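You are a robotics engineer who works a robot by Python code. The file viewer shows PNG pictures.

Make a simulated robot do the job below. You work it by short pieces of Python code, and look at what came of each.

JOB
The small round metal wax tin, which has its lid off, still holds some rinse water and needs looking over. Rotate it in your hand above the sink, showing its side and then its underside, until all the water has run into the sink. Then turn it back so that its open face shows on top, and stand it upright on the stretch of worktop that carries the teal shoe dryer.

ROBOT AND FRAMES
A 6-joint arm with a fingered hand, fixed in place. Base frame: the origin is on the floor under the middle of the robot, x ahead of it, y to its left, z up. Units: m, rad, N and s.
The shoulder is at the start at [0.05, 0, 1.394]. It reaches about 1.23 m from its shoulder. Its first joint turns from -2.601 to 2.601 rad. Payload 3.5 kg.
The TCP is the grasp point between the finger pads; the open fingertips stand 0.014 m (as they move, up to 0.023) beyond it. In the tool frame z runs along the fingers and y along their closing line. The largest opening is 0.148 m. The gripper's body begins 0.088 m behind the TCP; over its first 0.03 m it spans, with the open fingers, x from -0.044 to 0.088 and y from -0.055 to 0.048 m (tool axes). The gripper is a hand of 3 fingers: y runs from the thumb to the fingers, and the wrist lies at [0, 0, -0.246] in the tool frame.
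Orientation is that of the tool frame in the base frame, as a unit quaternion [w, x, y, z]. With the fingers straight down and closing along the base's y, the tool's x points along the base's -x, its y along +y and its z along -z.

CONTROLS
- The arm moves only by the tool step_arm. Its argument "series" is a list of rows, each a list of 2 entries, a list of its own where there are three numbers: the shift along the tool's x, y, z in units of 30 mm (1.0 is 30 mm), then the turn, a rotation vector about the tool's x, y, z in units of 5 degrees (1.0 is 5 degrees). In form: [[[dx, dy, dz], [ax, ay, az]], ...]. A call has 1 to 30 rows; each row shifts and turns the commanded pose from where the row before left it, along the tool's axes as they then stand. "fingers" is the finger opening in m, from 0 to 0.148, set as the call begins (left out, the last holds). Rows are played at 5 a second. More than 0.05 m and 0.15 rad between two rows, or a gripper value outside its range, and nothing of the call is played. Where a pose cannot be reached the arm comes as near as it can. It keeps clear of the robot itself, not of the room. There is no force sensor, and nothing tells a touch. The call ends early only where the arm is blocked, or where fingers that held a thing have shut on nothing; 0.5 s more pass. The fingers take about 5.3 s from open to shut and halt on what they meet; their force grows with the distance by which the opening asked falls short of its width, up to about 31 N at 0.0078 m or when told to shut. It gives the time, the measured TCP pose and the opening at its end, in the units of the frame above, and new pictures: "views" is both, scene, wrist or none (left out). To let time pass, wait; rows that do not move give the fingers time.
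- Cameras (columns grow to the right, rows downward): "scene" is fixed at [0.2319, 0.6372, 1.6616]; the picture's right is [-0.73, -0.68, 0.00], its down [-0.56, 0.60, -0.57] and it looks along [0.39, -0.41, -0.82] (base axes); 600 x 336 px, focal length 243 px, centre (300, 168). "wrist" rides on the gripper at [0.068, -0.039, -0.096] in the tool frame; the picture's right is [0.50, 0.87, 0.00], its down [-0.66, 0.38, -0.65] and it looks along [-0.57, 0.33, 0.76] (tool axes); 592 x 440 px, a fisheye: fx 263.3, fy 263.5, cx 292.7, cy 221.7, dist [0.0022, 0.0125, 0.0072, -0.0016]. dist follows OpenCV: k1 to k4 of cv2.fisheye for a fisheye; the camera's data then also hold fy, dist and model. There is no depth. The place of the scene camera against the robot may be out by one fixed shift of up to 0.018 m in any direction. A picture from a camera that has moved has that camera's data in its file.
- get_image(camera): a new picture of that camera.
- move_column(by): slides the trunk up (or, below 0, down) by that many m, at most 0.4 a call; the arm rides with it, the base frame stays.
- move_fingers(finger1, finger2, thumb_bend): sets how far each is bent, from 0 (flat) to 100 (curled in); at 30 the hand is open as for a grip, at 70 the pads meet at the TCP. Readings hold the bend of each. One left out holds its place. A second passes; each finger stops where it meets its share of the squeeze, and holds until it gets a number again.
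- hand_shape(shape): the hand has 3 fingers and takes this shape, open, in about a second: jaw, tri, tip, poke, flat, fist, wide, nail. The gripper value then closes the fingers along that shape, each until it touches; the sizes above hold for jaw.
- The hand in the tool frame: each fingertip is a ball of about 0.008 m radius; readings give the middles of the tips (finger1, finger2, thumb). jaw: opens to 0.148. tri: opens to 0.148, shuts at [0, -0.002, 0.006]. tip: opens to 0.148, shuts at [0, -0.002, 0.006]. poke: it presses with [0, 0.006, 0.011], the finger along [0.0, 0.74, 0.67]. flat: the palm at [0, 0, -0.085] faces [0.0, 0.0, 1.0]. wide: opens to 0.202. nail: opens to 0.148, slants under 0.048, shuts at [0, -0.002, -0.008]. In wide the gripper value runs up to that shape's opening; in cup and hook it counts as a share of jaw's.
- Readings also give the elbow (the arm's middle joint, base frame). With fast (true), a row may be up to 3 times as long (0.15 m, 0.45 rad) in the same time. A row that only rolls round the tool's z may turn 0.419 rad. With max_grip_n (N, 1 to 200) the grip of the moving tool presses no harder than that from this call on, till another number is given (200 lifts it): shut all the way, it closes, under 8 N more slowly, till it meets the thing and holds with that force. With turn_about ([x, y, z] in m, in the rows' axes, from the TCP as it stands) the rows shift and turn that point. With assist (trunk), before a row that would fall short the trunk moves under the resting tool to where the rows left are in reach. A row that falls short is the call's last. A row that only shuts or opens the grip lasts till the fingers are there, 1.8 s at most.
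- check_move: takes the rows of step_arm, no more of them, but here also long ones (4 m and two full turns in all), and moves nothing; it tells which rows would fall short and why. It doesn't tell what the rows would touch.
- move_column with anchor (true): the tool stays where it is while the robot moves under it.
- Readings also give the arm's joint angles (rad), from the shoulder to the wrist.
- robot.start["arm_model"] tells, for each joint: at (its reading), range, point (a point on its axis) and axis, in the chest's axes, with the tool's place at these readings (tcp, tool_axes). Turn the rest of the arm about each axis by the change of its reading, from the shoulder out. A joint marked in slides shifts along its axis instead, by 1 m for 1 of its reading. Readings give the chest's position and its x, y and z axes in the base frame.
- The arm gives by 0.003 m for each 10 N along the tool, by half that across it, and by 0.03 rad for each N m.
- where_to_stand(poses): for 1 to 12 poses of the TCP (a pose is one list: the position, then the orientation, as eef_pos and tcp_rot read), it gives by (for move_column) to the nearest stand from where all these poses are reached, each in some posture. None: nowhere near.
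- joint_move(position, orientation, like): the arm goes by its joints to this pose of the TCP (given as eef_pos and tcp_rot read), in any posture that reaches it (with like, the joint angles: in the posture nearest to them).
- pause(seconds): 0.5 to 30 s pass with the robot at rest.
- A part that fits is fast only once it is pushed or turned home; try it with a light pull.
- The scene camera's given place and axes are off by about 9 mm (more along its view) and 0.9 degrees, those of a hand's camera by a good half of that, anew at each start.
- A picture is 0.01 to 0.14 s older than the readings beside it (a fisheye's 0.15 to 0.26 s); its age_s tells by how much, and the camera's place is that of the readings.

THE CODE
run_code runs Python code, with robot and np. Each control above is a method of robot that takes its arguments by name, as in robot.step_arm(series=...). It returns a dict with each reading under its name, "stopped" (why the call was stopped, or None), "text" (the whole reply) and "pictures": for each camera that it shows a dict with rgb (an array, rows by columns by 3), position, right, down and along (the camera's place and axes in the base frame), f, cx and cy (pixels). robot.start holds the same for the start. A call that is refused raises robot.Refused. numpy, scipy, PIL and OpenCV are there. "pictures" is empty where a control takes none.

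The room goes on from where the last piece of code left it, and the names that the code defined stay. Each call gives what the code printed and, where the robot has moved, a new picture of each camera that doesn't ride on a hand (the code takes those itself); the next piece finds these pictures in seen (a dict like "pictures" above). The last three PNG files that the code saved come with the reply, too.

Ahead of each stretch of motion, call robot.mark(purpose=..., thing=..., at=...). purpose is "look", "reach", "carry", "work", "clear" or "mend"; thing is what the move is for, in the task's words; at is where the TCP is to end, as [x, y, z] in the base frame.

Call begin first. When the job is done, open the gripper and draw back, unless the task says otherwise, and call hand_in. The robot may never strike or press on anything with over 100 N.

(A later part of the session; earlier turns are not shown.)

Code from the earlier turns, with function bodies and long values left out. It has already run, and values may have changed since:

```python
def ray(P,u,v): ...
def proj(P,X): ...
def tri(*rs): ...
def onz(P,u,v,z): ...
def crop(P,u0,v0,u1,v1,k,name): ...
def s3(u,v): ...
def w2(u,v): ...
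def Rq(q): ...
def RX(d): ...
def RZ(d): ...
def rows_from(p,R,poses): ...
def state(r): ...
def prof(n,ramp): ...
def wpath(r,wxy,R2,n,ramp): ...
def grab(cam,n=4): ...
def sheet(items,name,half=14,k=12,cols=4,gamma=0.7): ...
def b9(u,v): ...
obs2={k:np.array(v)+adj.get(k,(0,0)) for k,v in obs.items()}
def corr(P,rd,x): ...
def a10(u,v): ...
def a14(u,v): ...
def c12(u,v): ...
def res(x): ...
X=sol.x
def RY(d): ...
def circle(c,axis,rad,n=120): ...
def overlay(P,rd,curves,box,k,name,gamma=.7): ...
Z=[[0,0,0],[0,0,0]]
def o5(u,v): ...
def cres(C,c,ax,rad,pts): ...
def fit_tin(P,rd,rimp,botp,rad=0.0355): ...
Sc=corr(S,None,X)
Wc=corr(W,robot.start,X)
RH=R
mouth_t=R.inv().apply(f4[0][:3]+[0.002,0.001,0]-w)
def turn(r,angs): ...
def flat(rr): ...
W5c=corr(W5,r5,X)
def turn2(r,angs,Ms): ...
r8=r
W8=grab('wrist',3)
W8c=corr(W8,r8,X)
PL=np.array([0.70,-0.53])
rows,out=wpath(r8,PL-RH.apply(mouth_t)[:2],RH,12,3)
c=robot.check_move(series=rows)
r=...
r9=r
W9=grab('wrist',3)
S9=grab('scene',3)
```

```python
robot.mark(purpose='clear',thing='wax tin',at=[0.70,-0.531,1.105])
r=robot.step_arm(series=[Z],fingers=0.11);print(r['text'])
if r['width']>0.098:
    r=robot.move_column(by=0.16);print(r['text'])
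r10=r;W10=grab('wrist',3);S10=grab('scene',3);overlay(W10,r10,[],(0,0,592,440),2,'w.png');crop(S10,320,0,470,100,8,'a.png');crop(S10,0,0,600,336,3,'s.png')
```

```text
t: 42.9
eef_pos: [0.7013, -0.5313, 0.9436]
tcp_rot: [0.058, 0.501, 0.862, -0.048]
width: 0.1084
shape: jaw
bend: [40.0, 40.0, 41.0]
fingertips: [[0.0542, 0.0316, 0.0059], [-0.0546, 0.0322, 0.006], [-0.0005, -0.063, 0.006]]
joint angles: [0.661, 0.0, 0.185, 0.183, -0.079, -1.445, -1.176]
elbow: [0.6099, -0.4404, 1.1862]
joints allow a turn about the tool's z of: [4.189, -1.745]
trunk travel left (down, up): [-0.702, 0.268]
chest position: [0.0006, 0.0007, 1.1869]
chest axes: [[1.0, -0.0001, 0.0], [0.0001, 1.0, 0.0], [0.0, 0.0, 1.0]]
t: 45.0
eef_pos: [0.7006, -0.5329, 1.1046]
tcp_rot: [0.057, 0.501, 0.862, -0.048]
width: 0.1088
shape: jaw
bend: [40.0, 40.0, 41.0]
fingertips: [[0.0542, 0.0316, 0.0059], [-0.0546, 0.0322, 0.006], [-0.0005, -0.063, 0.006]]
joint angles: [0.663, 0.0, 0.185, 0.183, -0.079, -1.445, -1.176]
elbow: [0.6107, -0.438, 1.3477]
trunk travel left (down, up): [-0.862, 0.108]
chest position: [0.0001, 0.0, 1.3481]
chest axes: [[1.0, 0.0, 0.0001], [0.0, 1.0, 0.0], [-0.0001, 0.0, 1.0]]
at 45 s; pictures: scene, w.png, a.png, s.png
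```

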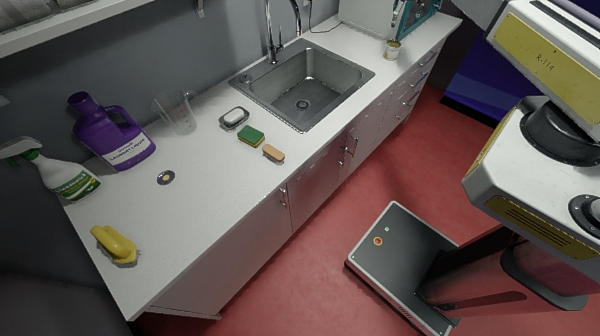

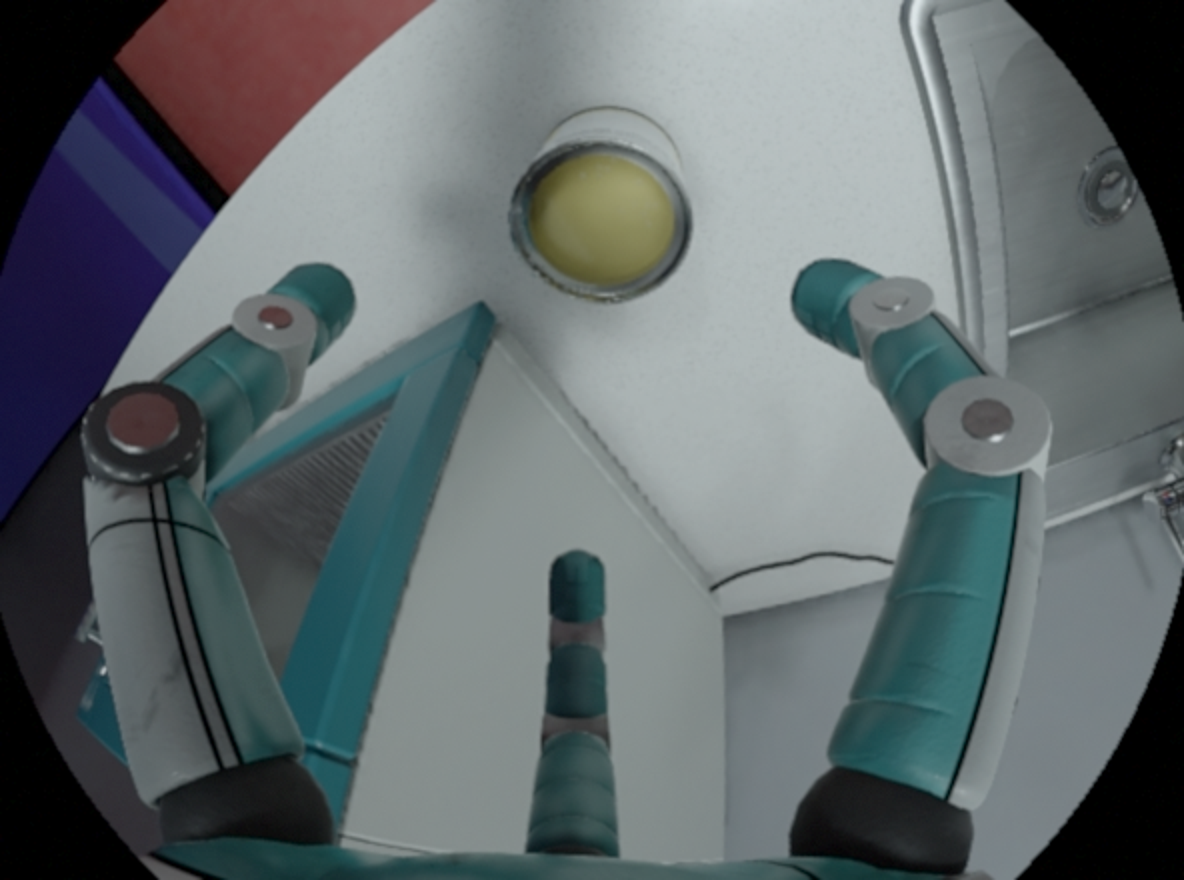

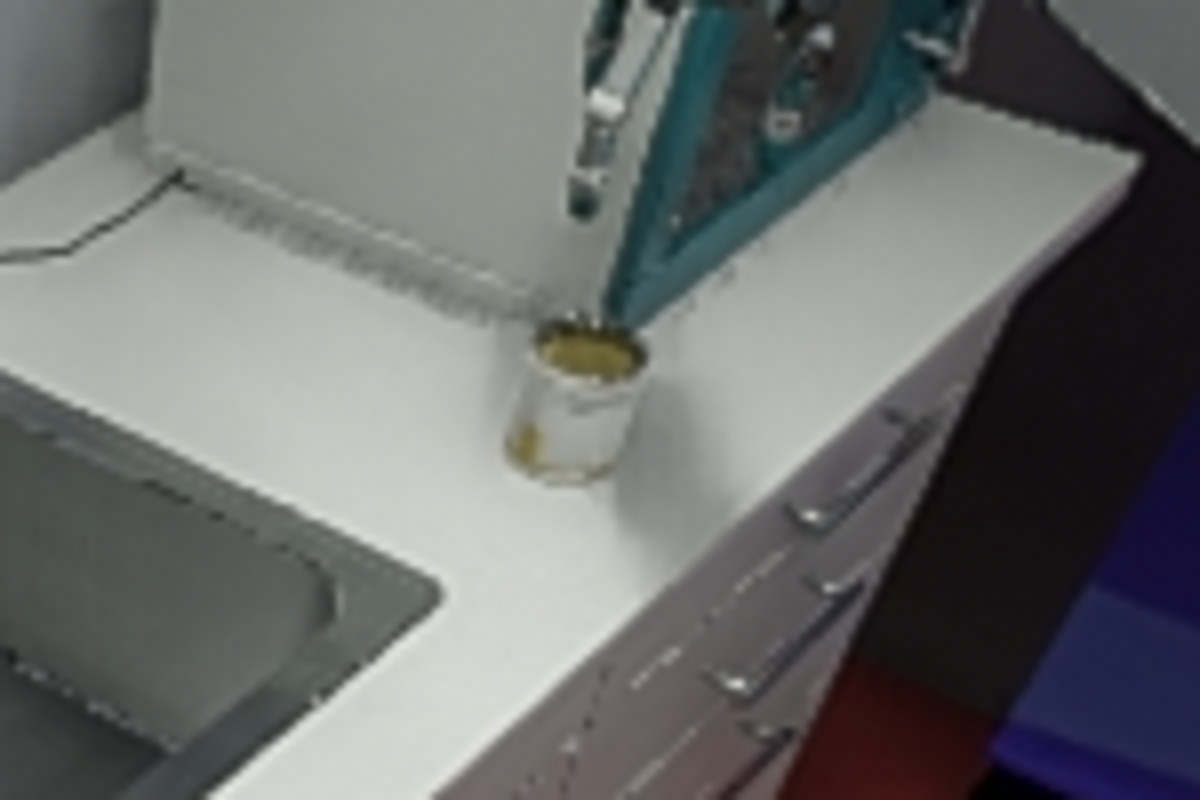

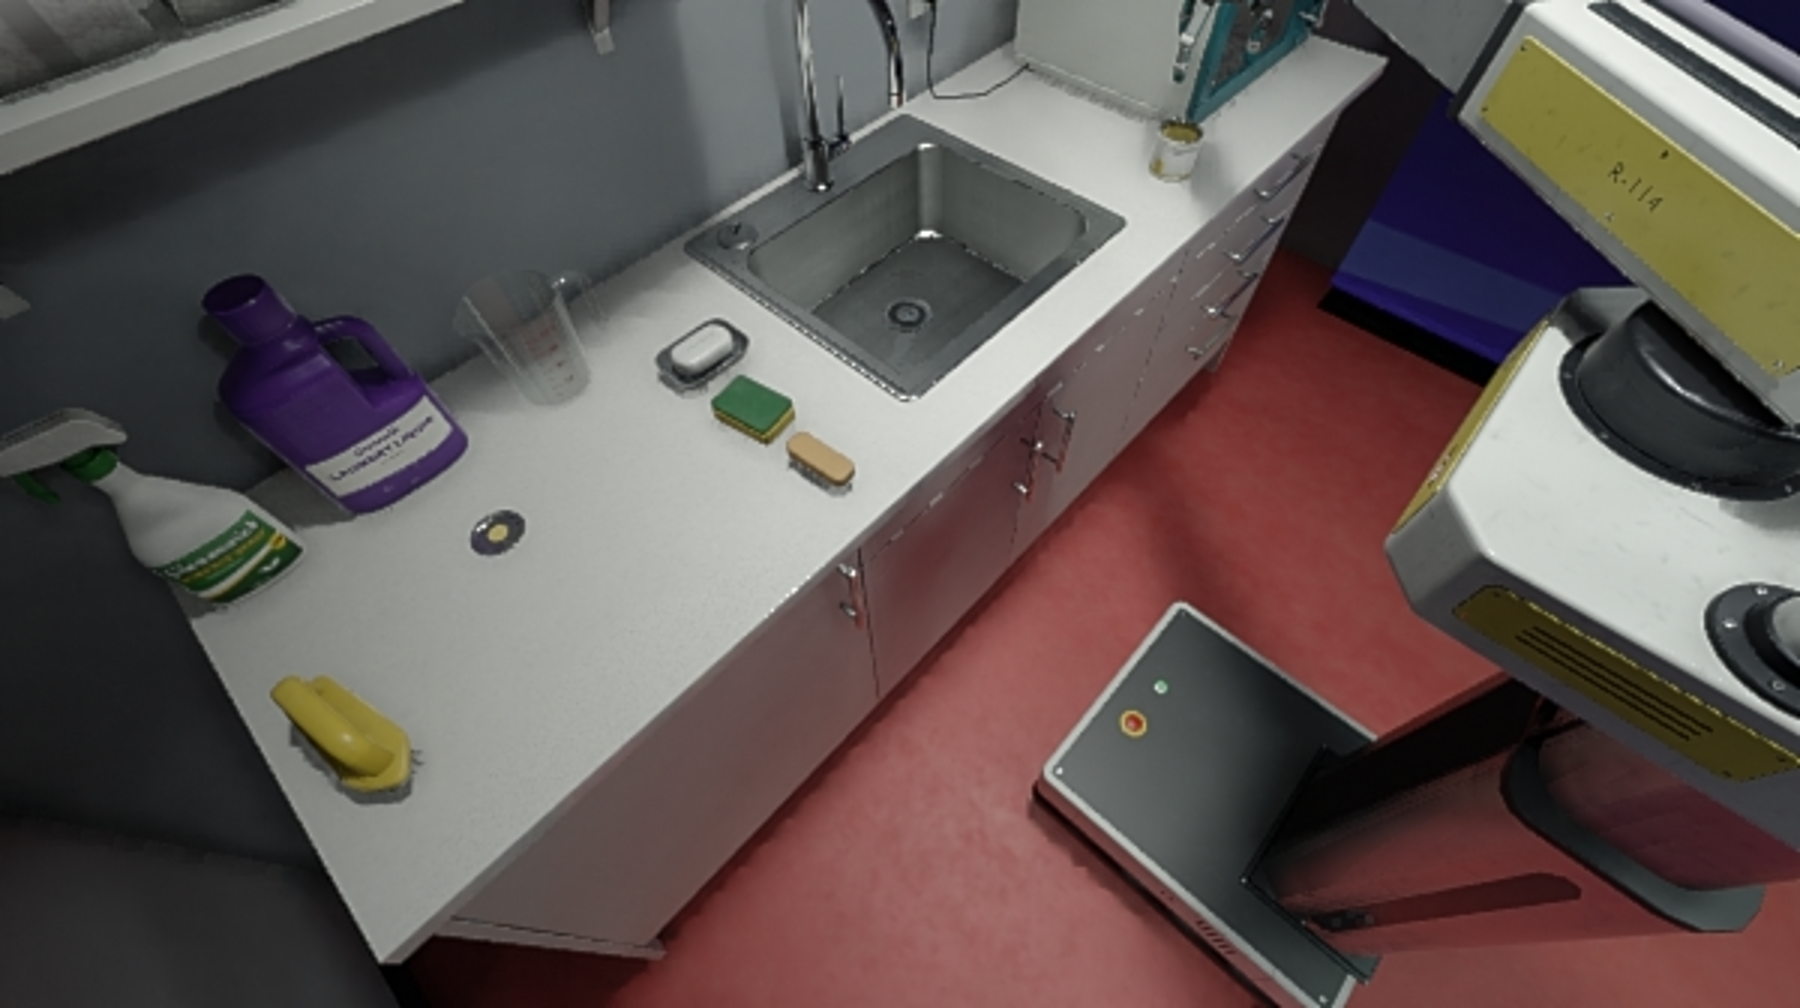

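Request:
hand_in()

```text
Handed in.
```

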